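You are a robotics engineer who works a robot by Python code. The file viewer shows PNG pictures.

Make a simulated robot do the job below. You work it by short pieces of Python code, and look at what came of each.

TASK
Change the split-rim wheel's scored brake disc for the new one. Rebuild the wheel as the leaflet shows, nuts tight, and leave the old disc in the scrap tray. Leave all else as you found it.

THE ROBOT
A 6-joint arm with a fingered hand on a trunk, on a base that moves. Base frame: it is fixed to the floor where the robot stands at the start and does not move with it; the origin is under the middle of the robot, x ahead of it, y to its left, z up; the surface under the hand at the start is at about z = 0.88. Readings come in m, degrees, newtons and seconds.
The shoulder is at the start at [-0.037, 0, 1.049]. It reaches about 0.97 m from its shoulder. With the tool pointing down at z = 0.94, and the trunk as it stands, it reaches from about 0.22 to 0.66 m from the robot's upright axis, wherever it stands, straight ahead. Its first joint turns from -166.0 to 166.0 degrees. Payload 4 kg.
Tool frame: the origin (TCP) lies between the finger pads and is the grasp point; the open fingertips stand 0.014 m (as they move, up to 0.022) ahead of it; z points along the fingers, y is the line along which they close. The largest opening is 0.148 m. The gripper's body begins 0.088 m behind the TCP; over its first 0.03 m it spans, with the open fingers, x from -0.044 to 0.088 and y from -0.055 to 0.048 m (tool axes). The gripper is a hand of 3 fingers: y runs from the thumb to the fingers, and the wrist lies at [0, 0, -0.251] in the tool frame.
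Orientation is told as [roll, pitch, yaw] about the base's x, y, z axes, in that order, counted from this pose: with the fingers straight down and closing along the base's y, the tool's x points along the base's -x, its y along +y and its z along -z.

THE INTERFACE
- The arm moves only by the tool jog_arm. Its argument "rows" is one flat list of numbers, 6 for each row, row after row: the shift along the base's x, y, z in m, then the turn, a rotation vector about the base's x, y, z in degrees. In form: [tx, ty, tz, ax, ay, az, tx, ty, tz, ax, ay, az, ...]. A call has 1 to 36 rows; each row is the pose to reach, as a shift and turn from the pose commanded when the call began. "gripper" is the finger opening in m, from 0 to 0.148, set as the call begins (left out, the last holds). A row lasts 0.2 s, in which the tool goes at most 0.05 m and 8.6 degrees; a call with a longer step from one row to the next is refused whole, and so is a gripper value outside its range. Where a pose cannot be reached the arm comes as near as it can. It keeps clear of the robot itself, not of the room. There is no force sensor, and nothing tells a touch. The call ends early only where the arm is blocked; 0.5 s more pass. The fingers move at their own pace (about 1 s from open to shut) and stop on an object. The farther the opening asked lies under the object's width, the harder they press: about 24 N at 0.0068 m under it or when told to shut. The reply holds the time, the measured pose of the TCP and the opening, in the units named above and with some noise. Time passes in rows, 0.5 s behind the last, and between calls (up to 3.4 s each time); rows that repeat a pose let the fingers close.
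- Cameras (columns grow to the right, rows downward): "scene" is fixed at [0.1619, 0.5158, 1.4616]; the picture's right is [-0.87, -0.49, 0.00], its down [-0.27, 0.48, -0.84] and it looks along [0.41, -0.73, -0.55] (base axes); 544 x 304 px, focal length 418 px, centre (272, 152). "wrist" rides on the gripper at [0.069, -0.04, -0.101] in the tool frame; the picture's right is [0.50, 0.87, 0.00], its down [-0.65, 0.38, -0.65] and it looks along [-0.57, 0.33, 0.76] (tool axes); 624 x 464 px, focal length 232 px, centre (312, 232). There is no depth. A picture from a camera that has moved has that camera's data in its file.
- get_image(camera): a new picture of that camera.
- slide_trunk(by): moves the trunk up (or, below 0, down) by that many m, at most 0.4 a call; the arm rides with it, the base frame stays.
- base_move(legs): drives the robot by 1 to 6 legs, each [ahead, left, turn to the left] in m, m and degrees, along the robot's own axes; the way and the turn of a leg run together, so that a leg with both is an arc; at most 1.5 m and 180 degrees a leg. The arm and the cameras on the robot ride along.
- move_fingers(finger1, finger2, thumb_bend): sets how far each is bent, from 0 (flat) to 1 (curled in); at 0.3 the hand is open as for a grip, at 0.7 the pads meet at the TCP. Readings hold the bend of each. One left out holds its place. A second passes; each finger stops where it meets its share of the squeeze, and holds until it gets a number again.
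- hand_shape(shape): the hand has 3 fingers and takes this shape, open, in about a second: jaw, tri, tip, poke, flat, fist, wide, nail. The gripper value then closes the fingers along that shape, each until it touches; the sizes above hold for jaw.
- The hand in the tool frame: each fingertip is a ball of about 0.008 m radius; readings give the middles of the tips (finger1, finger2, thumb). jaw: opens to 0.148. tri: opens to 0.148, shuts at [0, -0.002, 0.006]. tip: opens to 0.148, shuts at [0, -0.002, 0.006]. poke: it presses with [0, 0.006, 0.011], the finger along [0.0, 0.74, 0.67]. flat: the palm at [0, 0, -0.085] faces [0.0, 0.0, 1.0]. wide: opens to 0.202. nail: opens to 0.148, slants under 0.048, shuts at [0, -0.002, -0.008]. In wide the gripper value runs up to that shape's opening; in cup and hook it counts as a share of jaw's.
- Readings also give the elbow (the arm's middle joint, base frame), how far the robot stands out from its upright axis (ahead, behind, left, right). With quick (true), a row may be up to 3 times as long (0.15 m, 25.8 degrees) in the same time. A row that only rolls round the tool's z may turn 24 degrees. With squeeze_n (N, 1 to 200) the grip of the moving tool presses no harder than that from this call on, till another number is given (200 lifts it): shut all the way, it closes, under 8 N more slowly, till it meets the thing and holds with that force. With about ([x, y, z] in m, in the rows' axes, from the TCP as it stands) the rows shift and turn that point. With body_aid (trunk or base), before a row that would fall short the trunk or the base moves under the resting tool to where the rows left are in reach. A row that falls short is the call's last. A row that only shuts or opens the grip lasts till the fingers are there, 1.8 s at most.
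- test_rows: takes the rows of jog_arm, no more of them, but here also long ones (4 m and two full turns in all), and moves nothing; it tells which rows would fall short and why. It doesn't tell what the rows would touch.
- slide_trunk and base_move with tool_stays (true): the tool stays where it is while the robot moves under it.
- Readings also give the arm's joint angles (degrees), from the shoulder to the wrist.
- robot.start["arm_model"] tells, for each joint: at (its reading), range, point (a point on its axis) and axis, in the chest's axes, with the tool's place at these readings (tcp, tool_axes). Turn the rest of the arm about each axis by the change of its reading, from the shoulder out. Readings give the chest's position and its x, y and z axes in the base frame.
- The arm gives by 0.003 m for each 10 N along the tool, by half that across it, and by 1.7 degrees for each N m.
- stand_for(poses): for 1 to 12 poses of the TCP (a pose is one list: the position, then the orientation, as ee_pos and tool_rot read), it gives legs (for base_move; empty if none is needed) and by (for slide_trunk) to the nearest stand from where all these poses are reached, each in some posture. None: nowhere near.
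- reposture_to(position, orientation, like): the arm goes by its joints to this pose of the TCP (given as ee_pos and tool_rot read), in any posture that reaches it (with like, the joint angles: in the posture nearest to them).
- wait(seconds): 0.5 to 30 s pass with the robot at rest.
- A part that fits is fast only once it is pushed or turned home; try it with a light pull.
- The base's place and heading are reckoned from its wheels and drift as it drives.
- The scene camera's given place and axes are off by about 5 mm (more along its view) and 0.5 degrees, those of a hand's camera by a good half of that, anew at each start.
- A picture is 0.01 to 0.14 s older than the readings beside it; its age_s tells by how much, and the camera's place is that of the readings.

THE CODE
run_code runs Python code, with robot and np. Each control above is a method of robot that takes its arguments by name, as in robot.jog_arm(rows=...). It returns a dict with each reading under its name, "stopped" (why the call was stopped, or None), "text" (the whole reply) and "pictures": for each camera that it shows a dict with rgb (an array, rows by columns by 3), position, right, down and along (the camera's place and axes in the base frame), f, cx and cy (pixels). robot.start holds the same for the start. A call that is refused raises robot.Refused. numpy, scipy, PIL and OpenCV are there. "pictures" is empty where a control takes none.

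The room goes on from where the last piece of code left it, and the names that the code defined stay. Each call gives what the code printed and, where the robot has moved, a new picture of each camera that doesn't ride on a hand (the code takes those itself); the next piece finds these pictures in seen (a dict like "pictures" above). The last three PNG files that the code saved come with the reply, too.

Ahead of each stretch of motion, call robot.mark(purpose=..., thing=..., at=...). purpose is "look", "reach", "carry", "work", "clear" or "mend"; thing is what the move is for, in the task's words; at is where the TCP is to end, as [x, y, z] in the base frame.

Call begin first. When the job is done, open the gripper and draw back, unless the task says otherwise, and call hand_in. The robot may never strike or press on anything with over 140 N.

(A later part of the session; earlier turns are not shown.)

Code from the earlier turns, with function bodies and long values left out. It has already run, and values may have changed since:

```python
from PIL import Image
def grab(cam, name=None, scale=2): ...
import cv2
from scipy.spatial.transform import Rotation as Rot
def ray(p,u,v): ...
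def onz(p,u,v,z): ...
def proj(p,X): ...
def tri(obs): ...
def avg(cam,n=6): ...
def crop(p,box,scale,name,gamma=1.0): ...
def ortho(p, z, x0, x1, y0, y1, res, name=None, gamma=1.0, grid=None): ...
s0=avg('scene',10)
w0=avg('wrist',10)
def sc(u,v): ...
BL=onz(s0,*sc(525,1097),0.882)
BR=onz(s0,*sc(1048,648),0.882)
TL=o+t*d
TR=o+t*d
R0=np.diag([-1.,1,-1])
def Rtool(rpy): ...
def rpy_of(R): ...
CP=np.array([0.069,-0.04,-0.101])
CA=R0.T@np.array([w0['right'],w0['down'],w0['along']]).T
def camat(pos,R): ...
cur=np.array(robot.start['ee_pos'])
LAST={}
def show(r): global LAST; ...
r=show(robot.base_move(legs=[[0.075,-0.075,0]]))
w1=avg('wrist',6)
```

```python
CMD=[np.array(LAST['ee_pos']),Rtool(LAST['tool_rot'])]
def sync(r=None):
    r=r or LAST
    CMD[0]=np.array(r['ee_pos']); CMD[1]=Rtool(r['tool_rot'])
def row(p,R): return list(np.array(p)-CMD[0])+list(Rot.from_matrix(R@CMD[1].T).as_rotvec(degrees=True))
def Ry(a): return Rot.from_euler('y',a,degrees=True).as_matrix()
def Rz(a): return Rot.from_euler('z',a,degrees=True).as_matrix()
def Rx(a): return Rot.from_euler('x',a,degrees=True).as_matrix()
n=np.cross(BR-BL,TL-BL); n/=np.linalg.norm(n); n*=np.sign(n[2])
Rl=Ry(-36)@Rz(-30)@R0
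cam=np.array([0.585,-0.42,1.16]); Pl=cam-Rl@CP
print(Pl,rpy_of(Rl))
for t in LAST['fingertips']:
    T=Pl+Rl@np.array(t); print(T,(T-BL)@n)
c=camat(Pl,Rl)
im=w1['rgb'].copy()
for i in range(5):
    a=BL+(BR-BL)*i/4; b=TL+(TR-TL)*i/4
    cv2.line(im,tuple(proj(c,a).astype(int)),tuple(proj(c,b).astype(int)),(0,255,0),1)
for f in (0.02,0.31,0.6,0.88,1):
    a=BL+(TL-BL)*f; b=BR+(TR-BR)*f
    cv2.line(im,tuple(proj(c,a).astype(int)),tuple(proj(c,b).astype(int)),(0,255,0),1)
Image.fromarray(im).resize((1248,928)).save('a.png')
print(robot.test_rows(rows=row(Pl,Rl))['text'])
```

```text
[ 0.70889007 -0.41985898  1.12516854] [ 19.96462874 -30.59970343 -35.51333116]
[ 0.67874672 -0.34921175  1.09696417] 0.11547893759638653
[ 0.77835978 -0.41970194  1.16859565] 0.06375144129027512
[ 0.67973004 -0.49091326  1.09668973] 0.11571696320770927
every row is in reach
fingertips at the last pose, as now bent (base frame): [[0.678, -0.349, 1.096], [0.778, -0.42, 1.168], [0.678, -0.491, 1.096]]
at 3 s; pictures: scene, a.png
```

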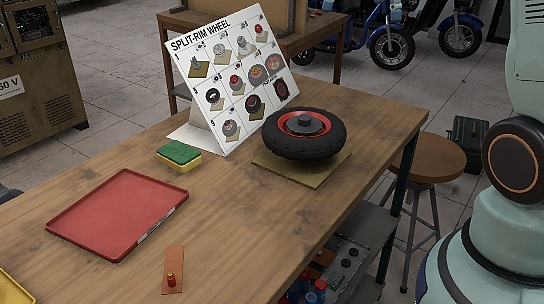

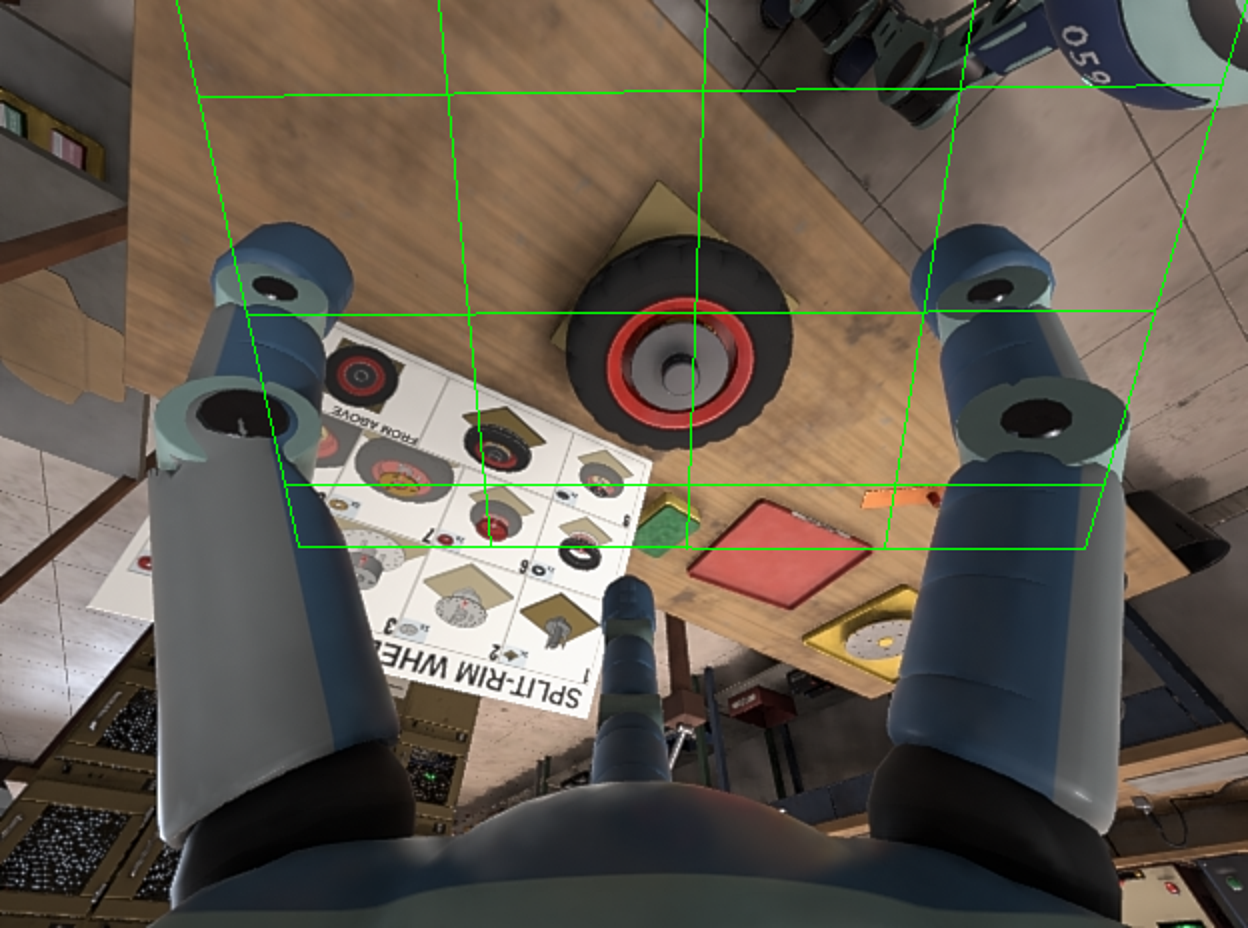

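```python
from scipy.spatial.transform import Slerp
def path(wps, v=0.04, w=7.0, roll=20.0, blend=0.0):
    """wps: list of (pos,R[,v]); returns list of (pos,R) rows"""
    out=[]; p0,Ra=CMD[0],CMD[1]
    for wp in wps:
        p1,Rb=np.array(wp[0],float),wp[1]; vv=wp[2] if len(wp)>2 else v
        rv=Rot.from_matrix(Rb@Ra.T).as_rotvec(degrees=True); ang=np.linalg.norm(rv); dist=np.linalg.norm(p1-p0)
        n=max(1,int(np.ceil(max(dist/vv,ang/w)-1e-6)))
        for i in range(1,n+1):
            f=i/n; out.append((p0+(p1-p0)*f, Rot.from_rotvec(rv*f,degrees=True).as_matrix()@Ra))
        p0,Ra=p1,Rb
    return out
def run(poses, quiet=False, **kw):
    r=None
    while poses:
        chunk,poses=poses[:36],poses[36:]
        rows=[]
        for p,R in chunk: rows+=row(p,R)
        r=robot.jog_arm(rows=[float(x) for x in rows],**kw)
        global LAST; LAST=r
        if r['stopped']:
            print('STOPPED',r['stopped']); show(r); sync(r); return r
        CMD[0],CMD[1]=np.array(chunk[-1][0]),chunk[-1][1]
    if not quiet: show(r)
    e=np.array(r['ee_pos'])-CMD[0]; er=Rot.from_matrix(Rtool(r['tool_rot'])@CMD[1].T).as_rotvec(degrees=True)
    print('   err mm',np.round(e*1000,1),'deg',np.round(er,1),'w',r['gripper_width'])
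    return r
def go(wps, v=0.04, w=7.0, **kw): return run(path(wps,v,w),**kw)
Rl=Ry(-31)@Rz(-30)@R0
cam=np.array([0.598,-0.42,1.168]); Pl=cam-Rl@CP
for t in LAST['fingertips']:
    T=Pl+Rl@np.array(t); print(T,(T-BL)@n)
robot.mark(purpose='look',thing='leaflet',at=[float(x) for x in Pl])
r=go([(Pl,Rl)],v=0.035)
w2=avg('wrist',10)
im=Image.fromarray(w2['rgb']).rotate(180); im.crop((50,150,574,464)).resize((1572,942),Image.LANCZOS).save('a.png')
```

```text
[ 0.68589605 -0.34921175  1.09703347] 0.10926154722386457
[ 0.79137315 -0.41970194  1.15971053] 0.04806198012756997
[ 0.68685171 -0.49091326  1.09667438] 0.10948268017074353
t 5.9 stopped None pos [0.7182, -0.4205, 1.1241] rot [17.0, -26.3, -34.0] w 0.1481 bend [0.3, 0.3, 0.3]
   q [34.5, 39.4, 0.0, 61.1, 26.1, 51.1, -105.9] base [0.0773, -0.072, 0.3] trunk [-0.299, 0.018] out [0.726, 0.26, 0.352, 0.429]
   err mm [-0.2 -0.6  1.6] deg [0.3 0.  0.1] w 0.1481
at 6 s; pictures: scene, a.png
```

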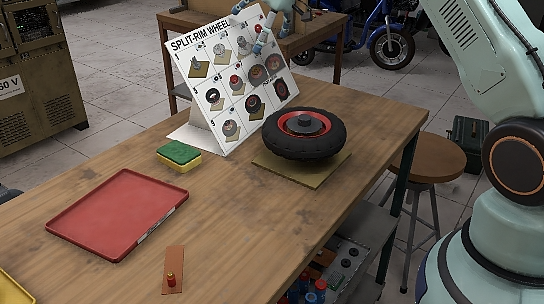

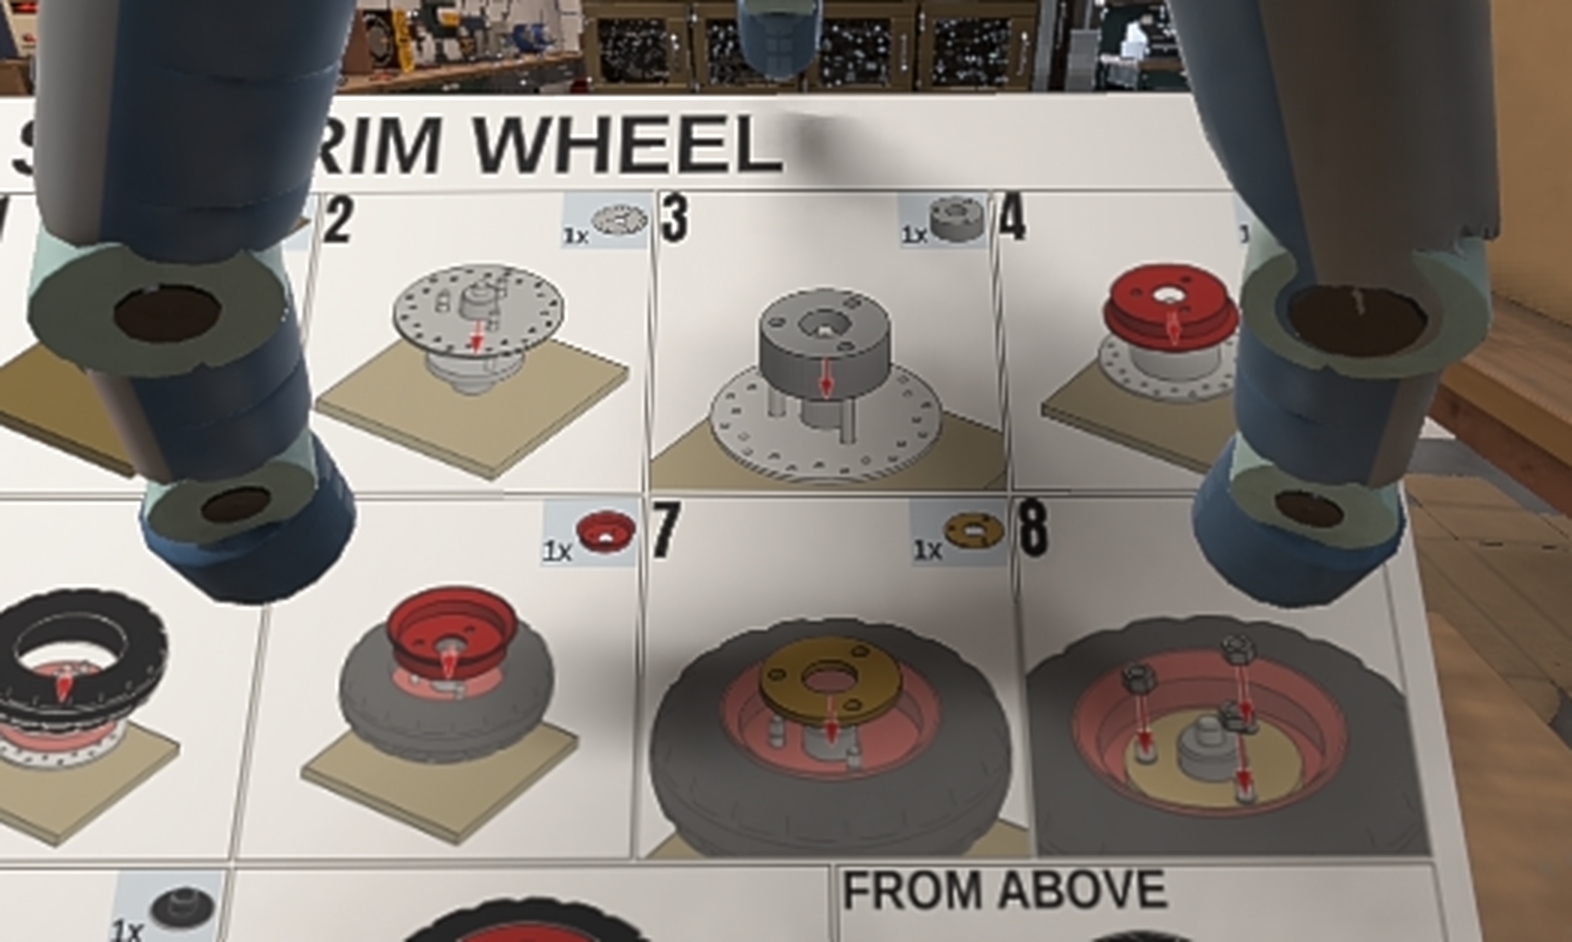

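```python
w2=avg('wrist',24)
im=Image.fromarray(w2['rgb']).rotate(180)
im.crop((150,210,480,320)).resize((1650,550),Image.BICUBIC).save('a.png')
a=np.array(im.crop((260,335,535,440))); a=(255*(a/255.)**0.7).astype(np.uint8)
Image.fromarray(a).resize((1650,630),Image.BICUBIC).save('b.png')
im.crop((0,310,280,464)).resize((1400,770),Image.BICUBIC).save('c.png')
```

```text
at 6 s; pictures: a.png, b.png, c.png
```

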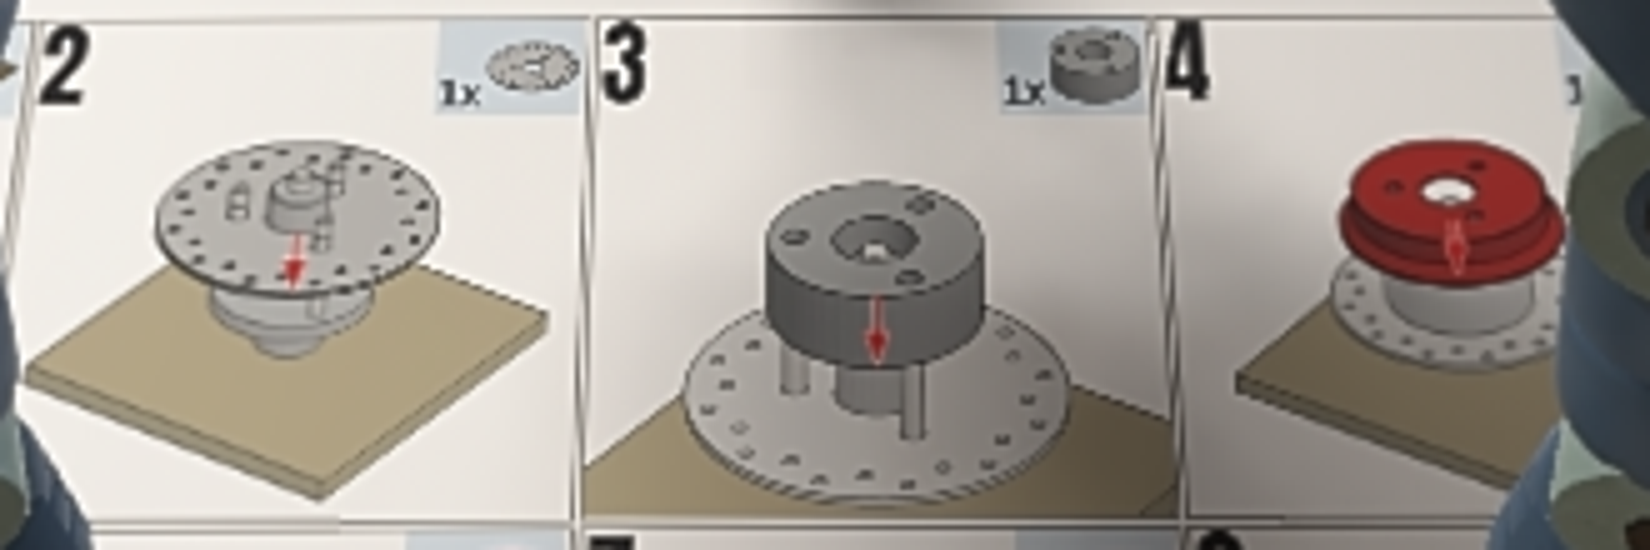

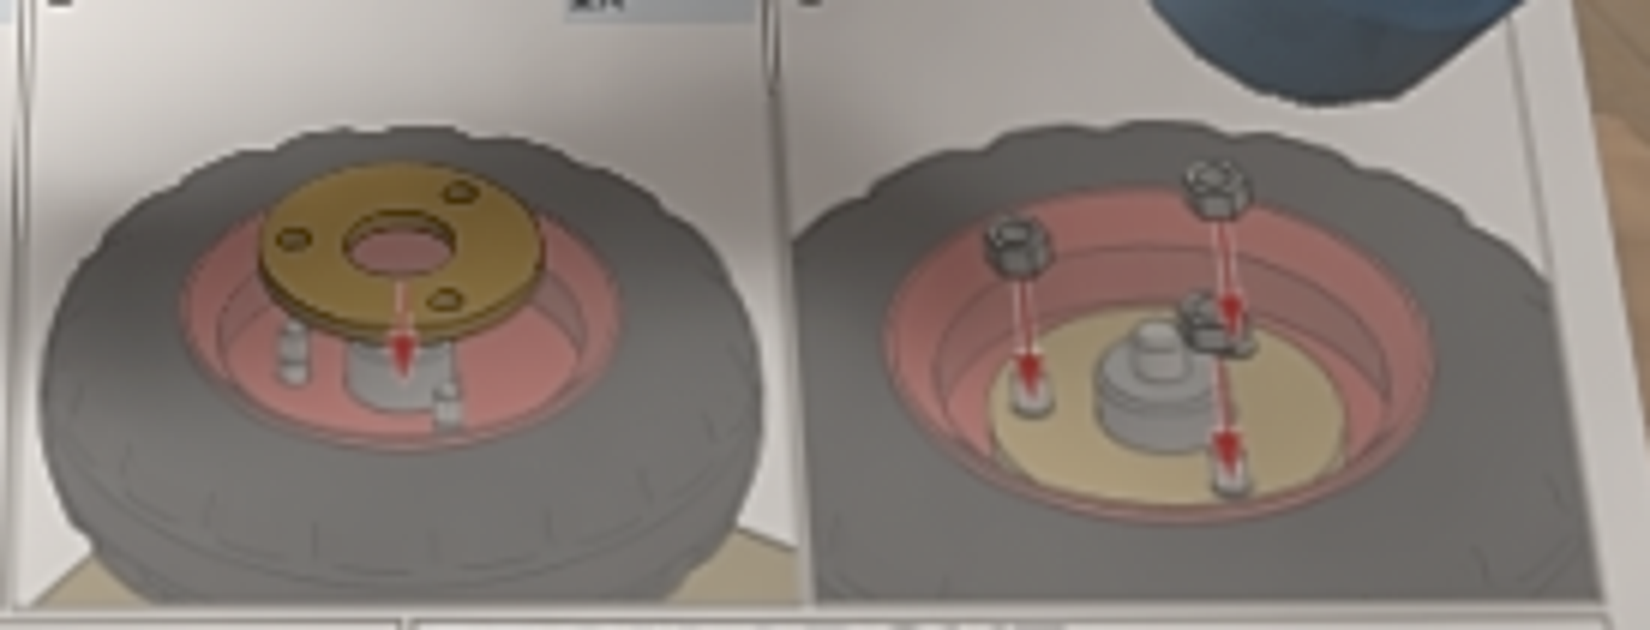

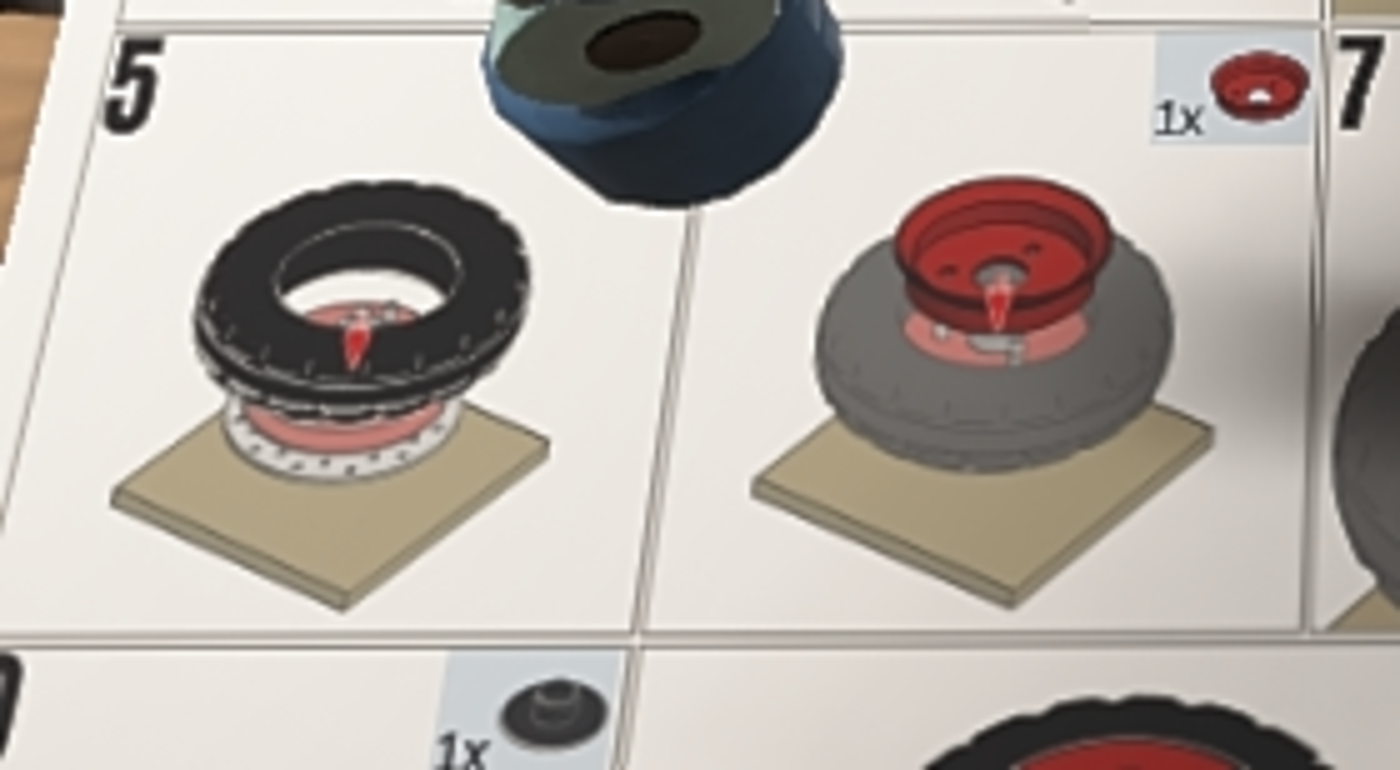

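```python
def RY(yaw): return Rz(yaw)@R0
PICS={}
def snap(name,n=8,cam='wrist'):
    rs=[robot.get_image(camera=cam) for i in range(n)]
    ps=[r['pictures'][cam] for r in rs]
    p=dict(ps[-1]); p['rgb']=np.clip(np.mean([q['rgb'].astype(float) for q in ps],0)+0.5,0,255).astype(np.uint8)
    for k in ('position','right','down','along'): p[k]=np.mean([q[k] for q in ps],0)
    p['cmd']=(CMD[0].copy(),CMD[1].copy()); p['read']=LAST
    p['spread']=np.std([q['position'] for q in ps],0)
    PICS[name]=p; return p
PICS.update(w0=w0,w1=w1,w2=w2)
print(tri([(w0,546/2,487/2),(w1,681/2,379/2)]))
robot.mark(purpose='reach',thing='hub cap',at=[0.515,-0.258,1.06])
r=go([([0.515,-0.258,1.06],RY(-30))],v=0.035,gripper=0.07)
w3=snap('w3'); print(w3['spread'], robot.get_image(camera='wrist').keys())
crop(w3,(0,0,624,464),2,'a.png',gamma=0.8)
```

```text
(array([ 0.50163682, -0.25863001,  0.9978742 ]), [array([0.4, 0.5]), array([-0.4, -0.5])])
t 8.0 stopped None pos [0.5125, -0.2624, 1.0552] rot [0.1, -0.2, -29.7] w 0.0676 bend [0.52, 0.52, 0.51]
   q [23.5, 18.4, 0.0, 102.2, 3.0, 53.9, -85.3] base [0.0773, -0.0719, 0.3] trunk [-0.299, 0.018] out [0.51, 0.26, 0.352, 0.26]
   err mm [-2.5 -4.4 -4.8] deg [-0.  -0.2  0.3] w 0.0676
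[5.55111512e-17 0.00000000e+00 0.00000000e+00] dict_keys(['stopped', 'text', 'taken', 'pictures'])
at 8 s; pictures: scene, a.png
```

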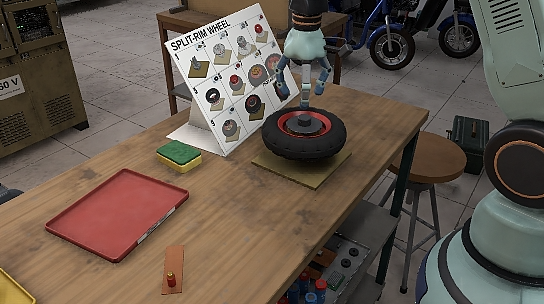

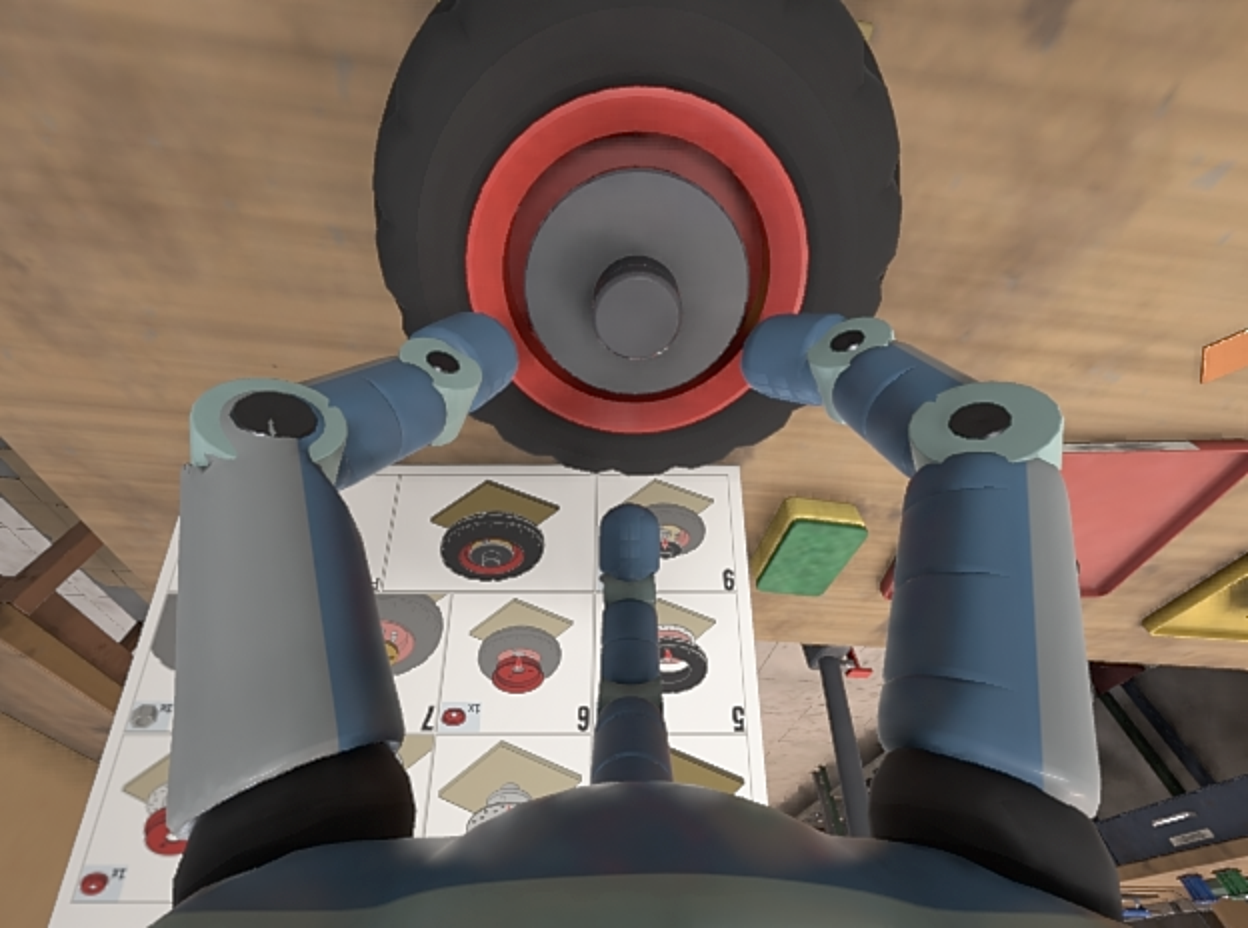

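```python
def tcp_of(p):
    A=np.array([p['right'],p['down'],p['along']]).T
    R=A@np.linalg.inv(CA); U,_,Vt=np.linalg.svd(R); R=U@Vt
    return np.array(p['position'])-R@CP, R
for k in ('w0','w1','w2','w3'):
    t,R=tcp_of(PICS[k]); print(k,np.round(t,4),np.round(rpy_of(R),2))
r=robot.get_image(camera='wrist'); print(r['text'],r['taken']); t,R=tcp_of(r['pictures']['wrist']); print(t,rpy_of(R))
print(LAST['text'])
print({k:v for k,v in LAST['pictures'].items()}.keys())
```

```text
w0 [ 0.3424 -0.2859  1.1383] [ 0.  0. -0.]
w1 [ 0.4203 -0.3596  1.2379] [ 0.17 -0.17  0.04]
w2 [ 0.7184 -0.4205  1.1254] [ 16.94 -26.4  -33.81]
w3 [ 0.5141 -0.2615  1.0563] [  0.13  -0.18 -29.79]
taken 
[ 0.51414444 -0.26153764  1.05630911] [  0.12677187  -0.18255631 -29.79376319]
time_s: 8.0
ee_pos: [0.5125, -0.2624, 1.0552]
tool_rot: [0.1, -0.2, -29.7]
gripper_width: 0.0676
shape: jaw
bend: [0.52, 0.52, 0.51]
fingertips: [[0.0361, 0.0206, 0.006], [-0.0358, 0.021, 0.006], [-0.0005, -0.0423, 0.0056]]
joint angles: [23.5, 18.4, 0.0, 102.2, 3.0, 53.9, -85.3]
elbow: [0.2355, -0.1343, 1.4787]
joints allow a turn about the tool's z of: [250.0, -80.0]
trunk travel left (down, up): [-0.299, 0.018]
robot x, y, heading: [0.0773, -0.0719, 0.3]
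stands out: [0.51, 0.26, 0.352, 0.26]
chest position: [0.0318, -0.0747, 1.1541]
chest axes: [[0.9949, 0.0003, -0.1008], [-0.0003, 1.0, 0.0001], [0.1008, -0.0001, 0.9949]]
dict_keys([])
at 8 s; pictures: none, as the robot has not moved
```

```python
AM=robot.start['arm_model']
def fk(q,chest,axes):
    T=np.eye(4)
    for i in range(7):
        a=np.array(AM['axis'][i]); 
        if np.linalg.norm(a)<0.5: continue
        Ri=Rot.from_rotvec(a/np.linalg.norm(a)*(q[i]-AM['at'][i]),degrees=True).as_matrix(); pt=np.array(AM['point'][i])
        M=np.eye(4); M[:3,:3]=Ri; M[:3,3]=pt-Ri@pt; T=T@M
    p=T[:3,:3]@np.array(AM['tcp'])+T[:3,3]; R=T[:3,:3]@np.array(AM['tool_axes']).T
    C=np.array(axes).T
    return np.array(chest)+C@p, C@R
def fkr(r): return fk(r['joint angles'],r['chest position'],r['chest axes'])
for r in (robot.start,LAST):
    p,R=fkr(r); print(p,rpy_of(R),r['ee_pos'],r['tool_rot'])
r=show(robot.wait(seconds=0.5)); p,R=fkr(r); print(p,rpy_of(R))
w3b=snap('w3b'); t,R=tcp_of(w3b); print(t,rpy_of(R))
print(robot.test_rows(rows=[0,0,0,0,0,0])['text'])
```

```text
[ 0.34388128 -0.28465922  1.14098664] [-0.00418458 -0.01345353 -0.01192431] [0.3426, -0.2845, 1.1396] [0.0, 0.0, 0.0]
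[ 0.51279758 -0.26238641  1.05591538] [  0.1529186   -0.21194124 -29.83526884] [0.5125, -0.2624, 1.0552] [0.1, -0.2, -29.7]
t 8.5 stopped None pos [0.5128, -0.2626, 1.0553] rot [0.1, -0.1, -29.7] w 0.0703 bend [0.51, 0.51, 0.51]
   q [23.5, 18.5, 0.0, 102.1, 3.0, 54.1, -85.3] base [0.0773, -0.072, 0.3] trunk [-0.299, 0.018] out [0.511, 0.26, 0.352, 0.26]
[ 0.51262473 -0.26225827  1.05558956] [ 1.34066437e-01 -1.40316194e-02 -2.98344739e+01]
[ 0.51438671 -0.26165678  1.05638476] [  0.16285118  -0.05863154 -29.78128386]
every row is in reach
fingertips at the last pose, as now bent (base frame): [[0.492, -0.222, 1.054], [0.557, -0.258, 1.054], [0.493, -0.296, 1.054]]
at 8 s; pictures: scene
```

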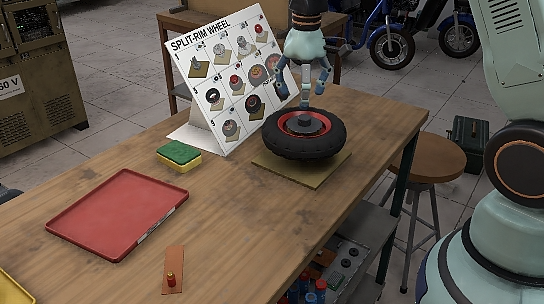

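```python
from scipy.optimize import least_squares
from scipy.ndimage import map_coordinates, gaussian_filter
def circ(c,r,th): return np.stack([c[0]+r*np.cos(th),c[1]+r*np.sin(th),np.full_like(th,c[2])],-1)
def edges(p,c,r,chan,sign=0,rng=4,n=90,arc=None,thr=4):
    """find edge points near the projected circle; chan: weights over rgb; sign: + if value rises outward"""
    th=np.linspace(0,2*np.pi,n,endpoint=False) if arc is None else np.radians(np.linspace(arc[0],arc[1],n))
    uv=proj(p,circ(c,r,th)); uv2=proj(p,circ(c,r,th+1e-3)); t=uv2-uv; t/=np.linalg.norm(t,axis=1)[:,None]
    nrm=np.stack([t[:,1],-t[:,0]],-1); out=proj(p,circ(c,r*1.01,th))-uv; nrm*=np.sign((nrm*out).sum(1))[:,None]
    g=gaussian_filter(p['rgb'].astype(float)@np.array(chan,float),0.6)
    s=np.arange(-rng,rng+0.01,0.1); pts=[]
    for a,nn in zip(uv,nrm):
        q=a[None]+s[:,None]*nn[None]
        if q[:,0].min()<2 or q[:,1].min()<2 or q[:,0].max()>g.shape[1]-2 or q[:,1].max()>g.shape[0]-2: continue
        val=map_coordinates(g,[q[:,1]-0.5,q[:,0]-0.5],order=1); d=np.gradient(gaussian_filter(val,4),0.1)
        d=np.abs(d) if sign==0 else d*sign
        i=np.argmax(d)
        if d[i]>thr and 3<i<len(s)-4: pts.append(q[i])
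    return np.array(pts)
def bp(p,pts,z):
    d=np.array(p['along'])[None]+((pts[:,0]-p['cx'])/p['f'])[:,None]*np.array(p['right'])[None]+((pts[:,1]-p['cy'])/p['f'])[:,None]*np.array(p['down'])[None]
    t=(z-p['position'][2])/d[:,2]; return p['position'][None]+t[:,None]*d, t
def cres(p,pts,c,r):
    X,t=bp(p,pts,c[2]); return (np.hypot(X[:,0]-c[0],X[:,1]-c[1])-r)/t*p['f']
def fitc(ps,c,r,chan,sign=0,rngs=(6,3,2),fixz=False,fixr=False,arc=None,thr=4,verbose=True):
    x=np.array(list(c)+[r],float); free=[0,1]+([] if fixz else [2])+([] if fixr else [3])
    for rng in rngs:
        E=[edges(p,x[:3],x[3],chan,sign,rng,arc=arc,thr=thr) for p in ps]
        def f(y):
            xx=x.copy(); xx[free]=y
            return np.concatenate([cres(p,e,xx[:3],xx[3]) for p,e in zip(ps,E) if len(e)])
        s=least_squares(f,x[free],loss='cauchy',f_scale=0.4,x_scale=1e-3); x[free]=s.x
    if verbose: print('circle',np.round(x,4),'n',[len(e) for e in E],'med res px',np.round(np.median(np.abs(s.fun)),2))
    return x,E
def draw(p,circles=(),pts=(),box=None,scale=4,name='a.png',gamma=0.8,lines=()):
    a=(255*(p['rgb']/255.)**gamma).astype(np.uint8)
    if box is None: box=(0,0,a.shape[1],a.shape[0])
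    box=[int(b) for b in box]
    im=np.array(Image.fromarray(a).crop(box).resize((int((box[2]-box[0])*scale),int((box[3]-box[1])*scale)),Image.BICUBIC))
    cv=lambda uv:((np.asarray(uv)-box[:2])*scale-0.5)
    for x in circles:
        for q in cv(proj(p,circ(x[:3],x[3],np.linspace(0,2*np.pi,max(12,int(x[3]*1200)),endpoint=False)))): cv2.circle(im,tuple(np.round(q).astype(int)),1,(0,255,0),-1)
    for X in pts:
        cv2.drawMarker(im,tuple(np.round(cv(proj(p,X))).astype(int)),(0,255,255),cv2.MARKER_CROSS,10,1)
    for A,B in lines:
        cv2.line(im,tuple(np.round(cv(proj(p,A))).astype(int)),tuple(np.round(cv(proj(p,B))).astype(int)),(0,255,0),1)
    if name: Image.fromarray(im).save(name)
    return im
print(tri([(w3b,637/2,316/2),(w1,681/2,379/2)]), tri([(w3b,637/2,316/2),(w0,546/2,487/2)]))
RED=(1,-0.5,-0.5); GRAY=(.33,.33,.33)
for p in (w0,w1,w3b,s0): fitc([p],(0.503,-0.258,0.975),0.062,RED,-1,rngs=(12,6,3,2),fixz=True)
rim,E=fitc([w1,w3b],(0.503,-0.258,0.975),0.062,RED,-1,rngs=(10,6,3,2))
rim0,E=fitc([w0,w3b],(0.503,-0.258,0.975),0.062,RED,-1,rngs=(10,6,3,2))
draw(w3b,[rim],box=(170,0,470,250),scale=4)
```

```text
(array([ 0.50271813, -0.25731682,  0.99734359]), [array([ 0. , -0.5]), array([-0.1,  0.2])]) (array([ 0.50533221, -0.25771974,  0.99286717]), [array([-0.7,  0.4]), array([ 0.4, -0. ])])
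circle [ 0.5082 -0.2571  0.975   0.0653] n [90] med res px 0.15
circle [ 0.5055 -0.254   0.975   0.0646] n [90] med res px 0.1
circle [ 0.5062 -0.2569  0.975   0.0662] n [78] med res px 0.1
circle [ 0.523  -0.2732  0.975   0.0645] n [90] med res px 0.33
circle [ 0.5031 -0.2571  0.9824  0.0635] n [90, 78] med res px 0.18
circle [ 0.5047 -0.2571  0.9788  0.0648] n [90, 78] med res px 0.15
at 8 s; pictures: a.png
```

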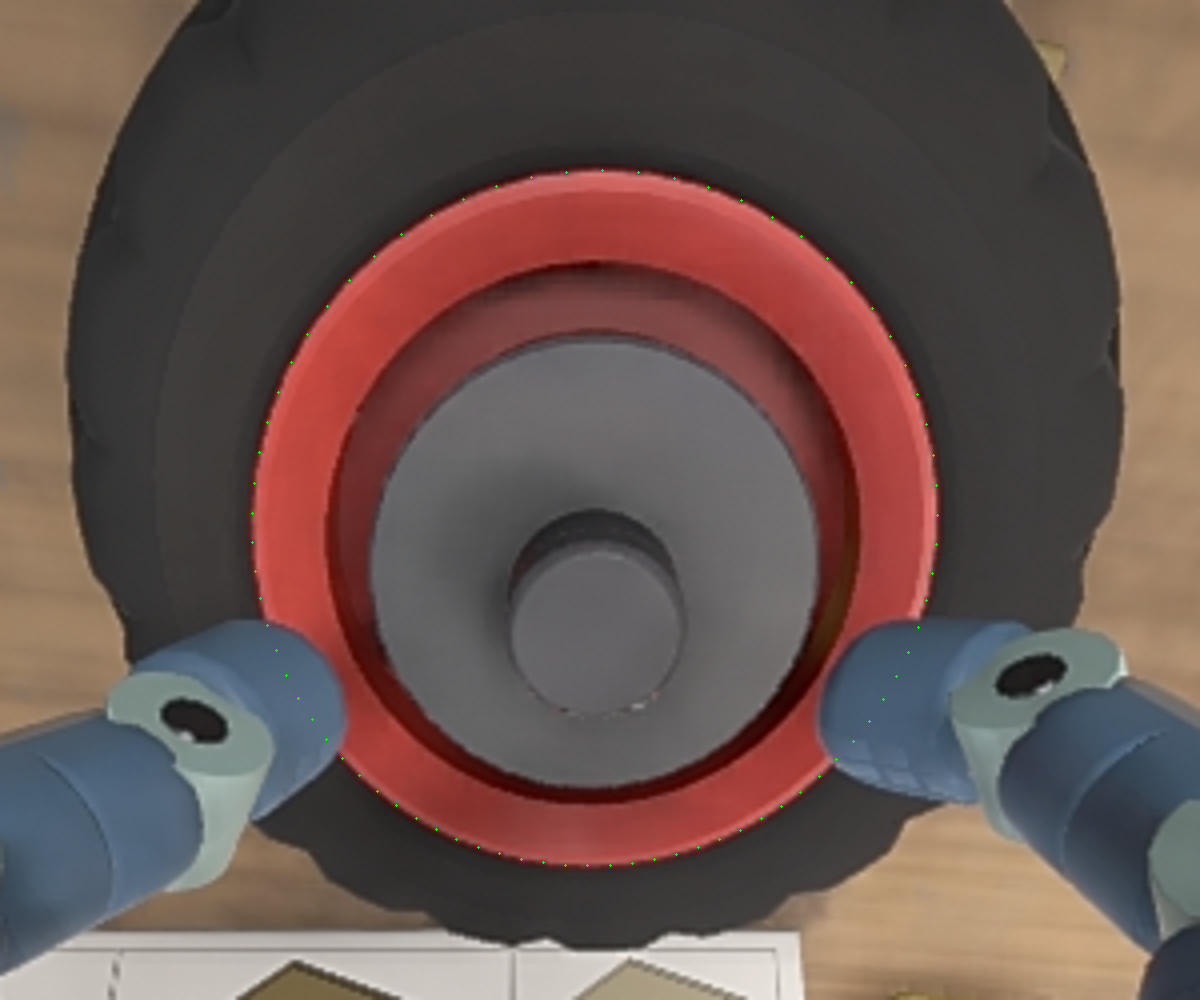

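```python
def fitaxis(p,ax,z,r,chan,sign=0,rngs=(5,3,2),arc=None,thr=2):
    x=np.array([z,r])
    for rng in rngs:
        e=edges(p,(ax[0],ax[1],x[0]),x[1],chan,sign,rng,arc=arc,thr=thr)
        s=least_squares(lambda y:cres(p,e,(ax[0],ax[1],y[0]),y[1]),x,loss='cauchy',f_scale=0.4,x_scale=1e-3); x=s.x
    print('z,r',np.round(x,4),len(e),np.round(np.median(np.abs(s.fun)),2))
    return np.array([ax[0],ax[1],x[0],x[1]])
rimA,_=fitc([w3b],(0.503,-0.258,0.981),0.064,RED,-1,fixz=True); ax=rimA[:2]
capd=fitaxis(w3b,ax,0.983,0.042,RED,1)
rin=fitaxis(w3b,ax,0.972,0.052,(1,0,0),1)
kt=fitaxis(w3b,ax,0.9965,0.015,GRAY,0,rngs=(3,2),thr=1)
kb=fitaxis(w3b,ax,0.985,0.015,GRAY,1,rngs=(3,2),thr=1,arc=(100,260))
ty=fitaxis(w3b,ax,0.96,0.108,RED,1,rngs=(10,5,3))
draw(w3b,[rimA,capd,rin,kt,kb,ty],box=(170,0,470,250),scale=4)
ty1=fitaxis(w1,fitc([w1],(0.503,-0.258,0.981),0.064,RED,-1,fixz=True)[0][:2],0.96,0.108,RED,1,rngs=(10,5,3))
```

```text
circle [ 0.5038 -0.257   0.981   0.064 ] n [78] med res px 0.1
z,r [0.9795 0.0433] 90 0.13
z,r [0.9723 0.0524] 90 0.1
z,r [0.9979 0.0148] 90 0.19
z,r [0.9813 0.0165] 90 0.07
z,r [0.9723 0.0992] 60 0.53
circle [ 0.5029 -0.2564  0.981   0.0635] n [90] med res px 0.11
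z,r [0.9621 0.1022] 90 0.86
at 8 s; pictures: a.png
```

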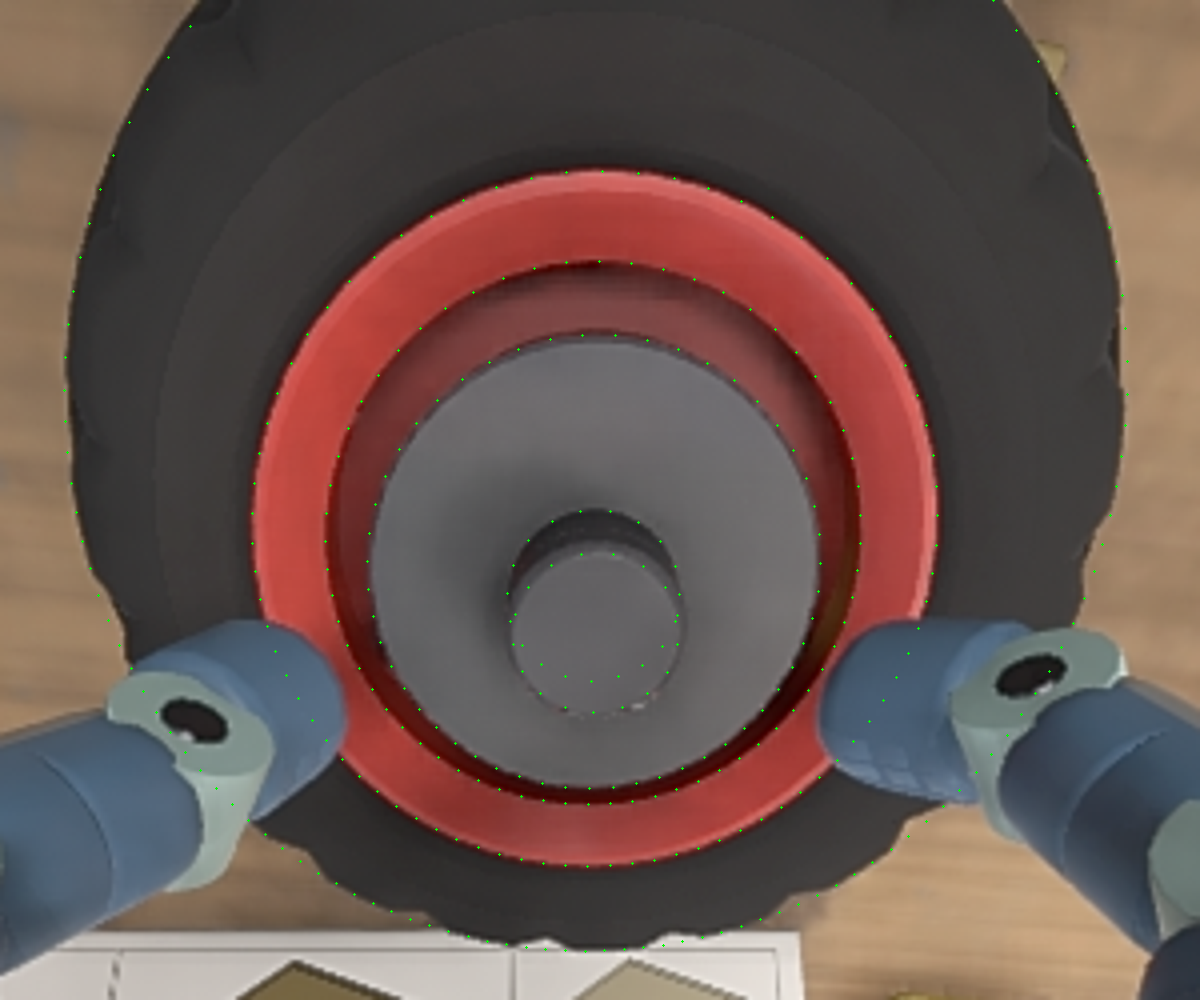

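```python
def go2(p,R,v=0.04,w=7.0,**kw): return go([(p,R)],v=v,w=w,**kw)
robot.mark(purpose='reach',thing='hub cap',at=[0.504,-0.257,0.998])
r=go2([0.504,-0.257,1.03],RY(-150),w=8.0,gripper=0.06)
w4=snap('w4'); t,R=tcp_of(w4); print(np.round(t-r['ee_pos'],4),rpy_of(R),fkr(r)[0])
rimB,_=fitc([w4],(0.503,-0.258,0.981),0.064,RED,-1,fixz=True,rngs=(10,5,3,2))
capB,_=fitc([w4],(rimB[0],rimB[1],0.9795),0.0433,RED,1,fixz=True)
draw(w4,[rimB,capB],scale=2)
```

```text
t 11.9 stopped None pos [0.5035, -0.2582, 1.0291] rot [0.0, -0.3, -150.2] w 0.06 bend [0.54, 0.54, 0.54]
   q [23.3, 19.5, 0.0, 105.7, 2.7, 49.7, 35.2] base [0.0773, -0.072, 0.3] trunk [-0.299, 0.018] out [0.499, 0.26, 0.352, 0.26]
   err mm [-0.5 -1.2 -0.9] deg [-0.1  0.3 -0.2] w 0.06
[-0.0003 -0.0004 -0.    ] [ 7.15458458e-02 -2.73435880e-01 -1.50068267e+02] [ 0.503005   -0.25906829  1.02859374]
circle [ 0.504  -0.2605  0.981   0.0645] n [75] med res px 0.11
circle [ 0.504  -0.2604  0.9795  0.0437] n [71] med res px 0.32
at 12 s; pictures: scene, a.png
```

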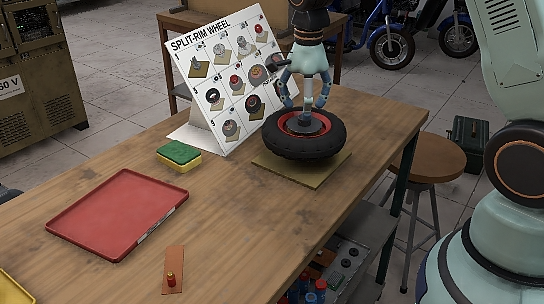

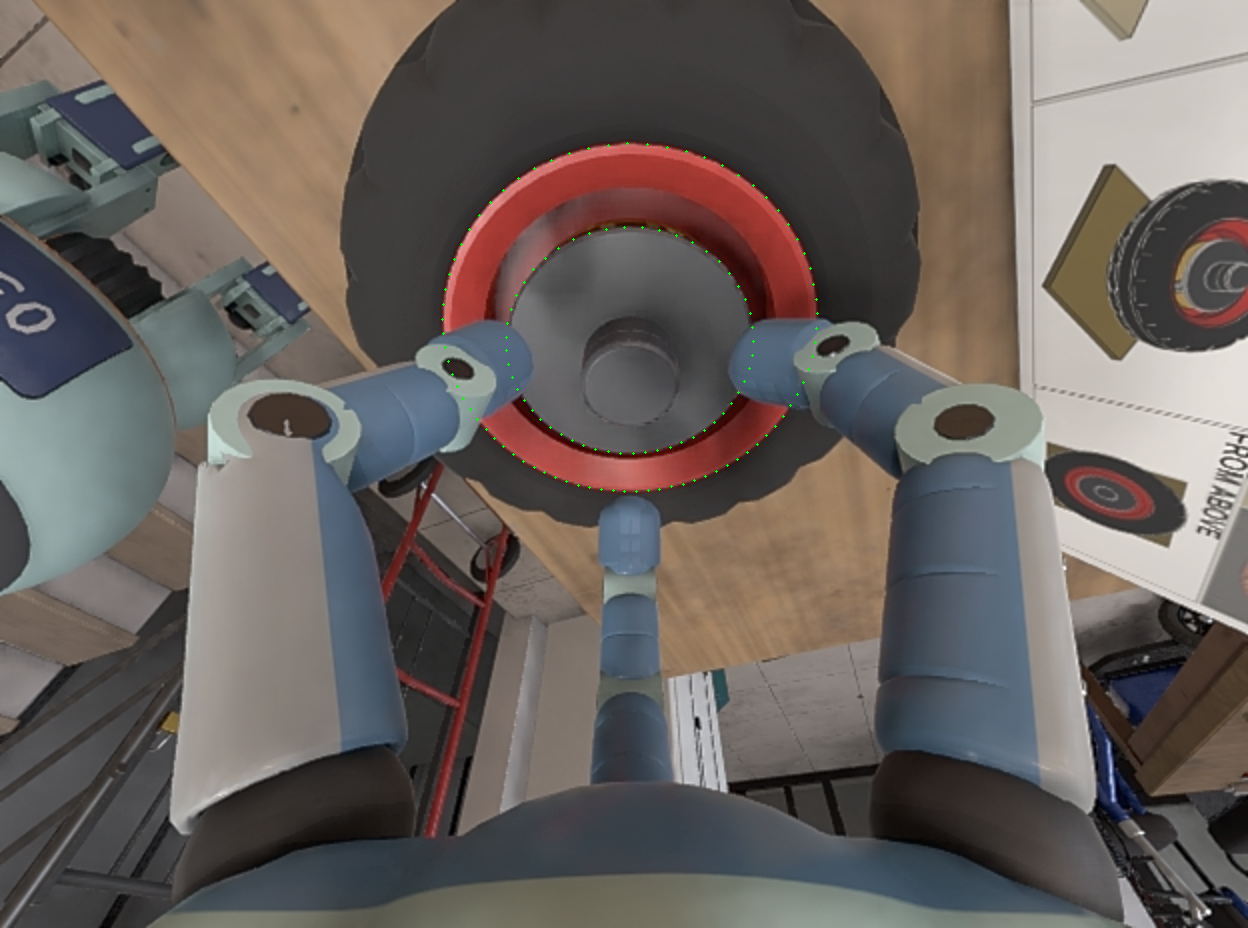

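```python
def corr(p,h,pose=None):
    """apply hand-eye correction h=(dx,dy,dz tool frame m, rotvec tool frame deg)"""
    t,R=pose if pose is not None else tcp_of(p)
    A=R@Rot.from_rotvec(h[3:],degrees=True).as_matrix()@CA
    q=dict(p); q.update(position=t+R@(CP+h[:3]),right=A[:,0],down=A[:,1],along=A[:,2]); return q
FMASK=None
sift=cv2.SIFT_create(nfeatures=3000,contrastThreshold=0.01)
def feats(p):
    g=cv2.cvtColor(cv2.resize(p['rgb'],None,fx=2,fy=2,interpolation=cv2.INTER_CUBIC),cv2.COLOR_RGB2GRAY)
    k,d=sift.detectAndCompute(g,None); return (np.array([x.pt for x in k])+0.25)/2,d
def rays(p,pts):
    d=np.array(p['along'])[None]+((pts[:,0]-p['cx'])/p['f'])[:,None]*np.array(p['right'])[None]+((pts[:,1]-p['cy'])/p['f'])[:,None]*np.array(p['down'])[None]
    return d/np.linalg.norm(d,axis=1)[:,None]
def epi(pa,pb,A,B):
    da,db=rays(pa,A),rays(pb,B); b=pb['position']-pa['position']; b=b/np.linalg.norm(b)
    na=np.cross(b,da); nb=np.cross(b,db)
    return (na*db).sum(1)/np.sqrt((na**2).sum(1)+(nb**2).sum(1))*pa['f']
def match(pa,pb,tol=4):
    for p in (pa,pb):
        if 'F' not in p: p['F']=feats(p)
    m=cv2.BFMatcher().knnMatch(pa['F'][1],pb['F'][1],k=2)
    m=[a for a,b in m if a.distance<0.75*b.distance]
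    A=np.array([pa['F'][0][a.queryIdx] for a in m]); B=np.array([pb['F'][0][a.trainIdx] for a in m])
    ok=(np.abs(epi(pa,pb,A,B))<tol)&(np.linalg.norm(A-B,axis=1)>12)
    return A[ok],B[ok]
names=['w1','w2','w3b','w4']
M={}
for i,a in enumerate(names):
    for b in names[i+1:]:
        M[a,b]=match(PICS[a],PICS[b]); print(a,b,len(M[a,b][0]), np.round(np.median(np.abs(epi(PICS[a],PICS[b],*M[a,b]))),2) if len(M[a,b][0]) else '')
ER={k:fitc([PICS[k]],(0.504,-0.258,0.981),0.064,RED,-1,fixz=True,rngs=(10,5,3,2),verbose=False)[1][0] for k in ('w1','w3b','w4')}
READ={'w1':([0.4202,-0.3584,1.2393],[-0.1,-0.1,-0.1]),'w2':([0.7182,-0.4205,1.1241],[17.0,-26.3,-34.0]),'w3b':([0.5127,-0.2625,1.0553],[0.1,-0.1,-29.7]),'w4':([0.5035,-0.2582,1.0291],[0.0,-0.3,-150.2])}
for mode in ('pic','read'):
    def f(y):
        h=y[:6]*[1e-3,1e-3,1e-3,1,1,1]; c=y[6:]*1e-3
        Q={k:corr(PICS[k],h,None if mode=='pic' else (np.array(READ[k][0]),Rtool(READ[k][1]))) for k in names}
        res=[cres(Q[k],e,c[:3],c[3])*0.5 for k,e in ER.items()]
        res+=[epi(Q[a],Q[b],*M[a,b]) for (a,b) in M if len(M[a,b][0])>3]
        res.append(y[:3]/3*0.4); res.append(y[3:6]/0.3*0.4)
        return np.concatenate(res)
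    s=least_squares(f,np.r_[np.zeros(6),504,-258,981,64],loss='cauchy',f_scale=0.4)
    print(mode,np.round(s.x,2),s.cost)
```

```text
w1 w2 52 0.77
w1 w3b 40 0.49
w1 w4 7 1.46
w2 w3b 47 0.39
w2 w4 0 
w3b w4 7 1.21
pic [-1.3700e+00 -8.0000e-01  5.5600e+00  3.0000e-02 -1.8000e-01 -2.0000e-01
  5.0333e+02 -2.5863e+02  9.8010e+02  6.2540e+01] 10.268696546681863
read [-3.7900e+00  1.3100e+00  7.7000e-01  5.1000e-01  1.5000e-01 -3.7000e-01
  5.0284e+02 -2.5957e+02  9.8408e+02  6.2270e+01] 13.495815451388646
at 12 s; pictures: none, as the robot has not moved
```

```python
AX=np.array([0.5033,-0.2587])
def hold(n=1): return [(CMD[0].copy(),CMD[1].copy())]*n
r=go2([AX[0]+0.0005,AX[1]+0.0012,1.000],RY(-150),v=0.012,gripper=0.055)
w5=snap('w5'); print(tcp_of(w5)[0])
r=run(hold(1),gripper=0.0,squeeze_n=15)
print(r['fingertips'])
w6=snap('w6'); print(tcp_of(w6)[0])
a=draw(w5,box=(190,60,440,300),scale=3,name=None); b=draw(w6,box=(190,60,440,300),scale=3,name=None)
Image.fromarray(np.hstack([a,b])).save('a.png')
```

```text
t 13.0 stopped None pos [0.5025, -0.2603, 1.0003] rot [0.0, -0.2, -149.9] w 0.0547 bend [0.55, 0.55, 0.55]
   q [23.3, 22.1, 0.0, 107.2, 2.9, 45.6, 34.7] base [0.0773, -0.072, 0.3] trunk [-0.299, 0.018] out [0.497, 0.26, 0.352, 0.26]
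   err mm [-1.3 -2.8  0.3] deg [-0.1  0.2  0.1] w 0.0547
[ 0.50257307 -0.26085198  1.00067119]
t 14.8 stopped None pos [0.5029, -0.2601, 0.9985] rot [0.0, -0.3, -149.9] w 0.0279 bend [0.63, 0.64, 0.62]
   q [23.3, 22.2, 0.0, 107.2, 2.9, 45.5, 34.7] base [0.0773, -0.072, 0.3] trunk [-0.299, 0.018] out [0.489, 0.26, 0.352, 0.26]
   err mm [-0.9 -2.6 -1.5] deg [-0.2  0.3  0.1] w 0.0279
[[0.0192, 0.01, 0.005], [-0.0167, 0.0104, 0.005], [0.0001, -0.022, 0.0049]]
[ 0.50191268 -0.26139269  0.99879236]
at 15 s; pictures: scene, a.png
```

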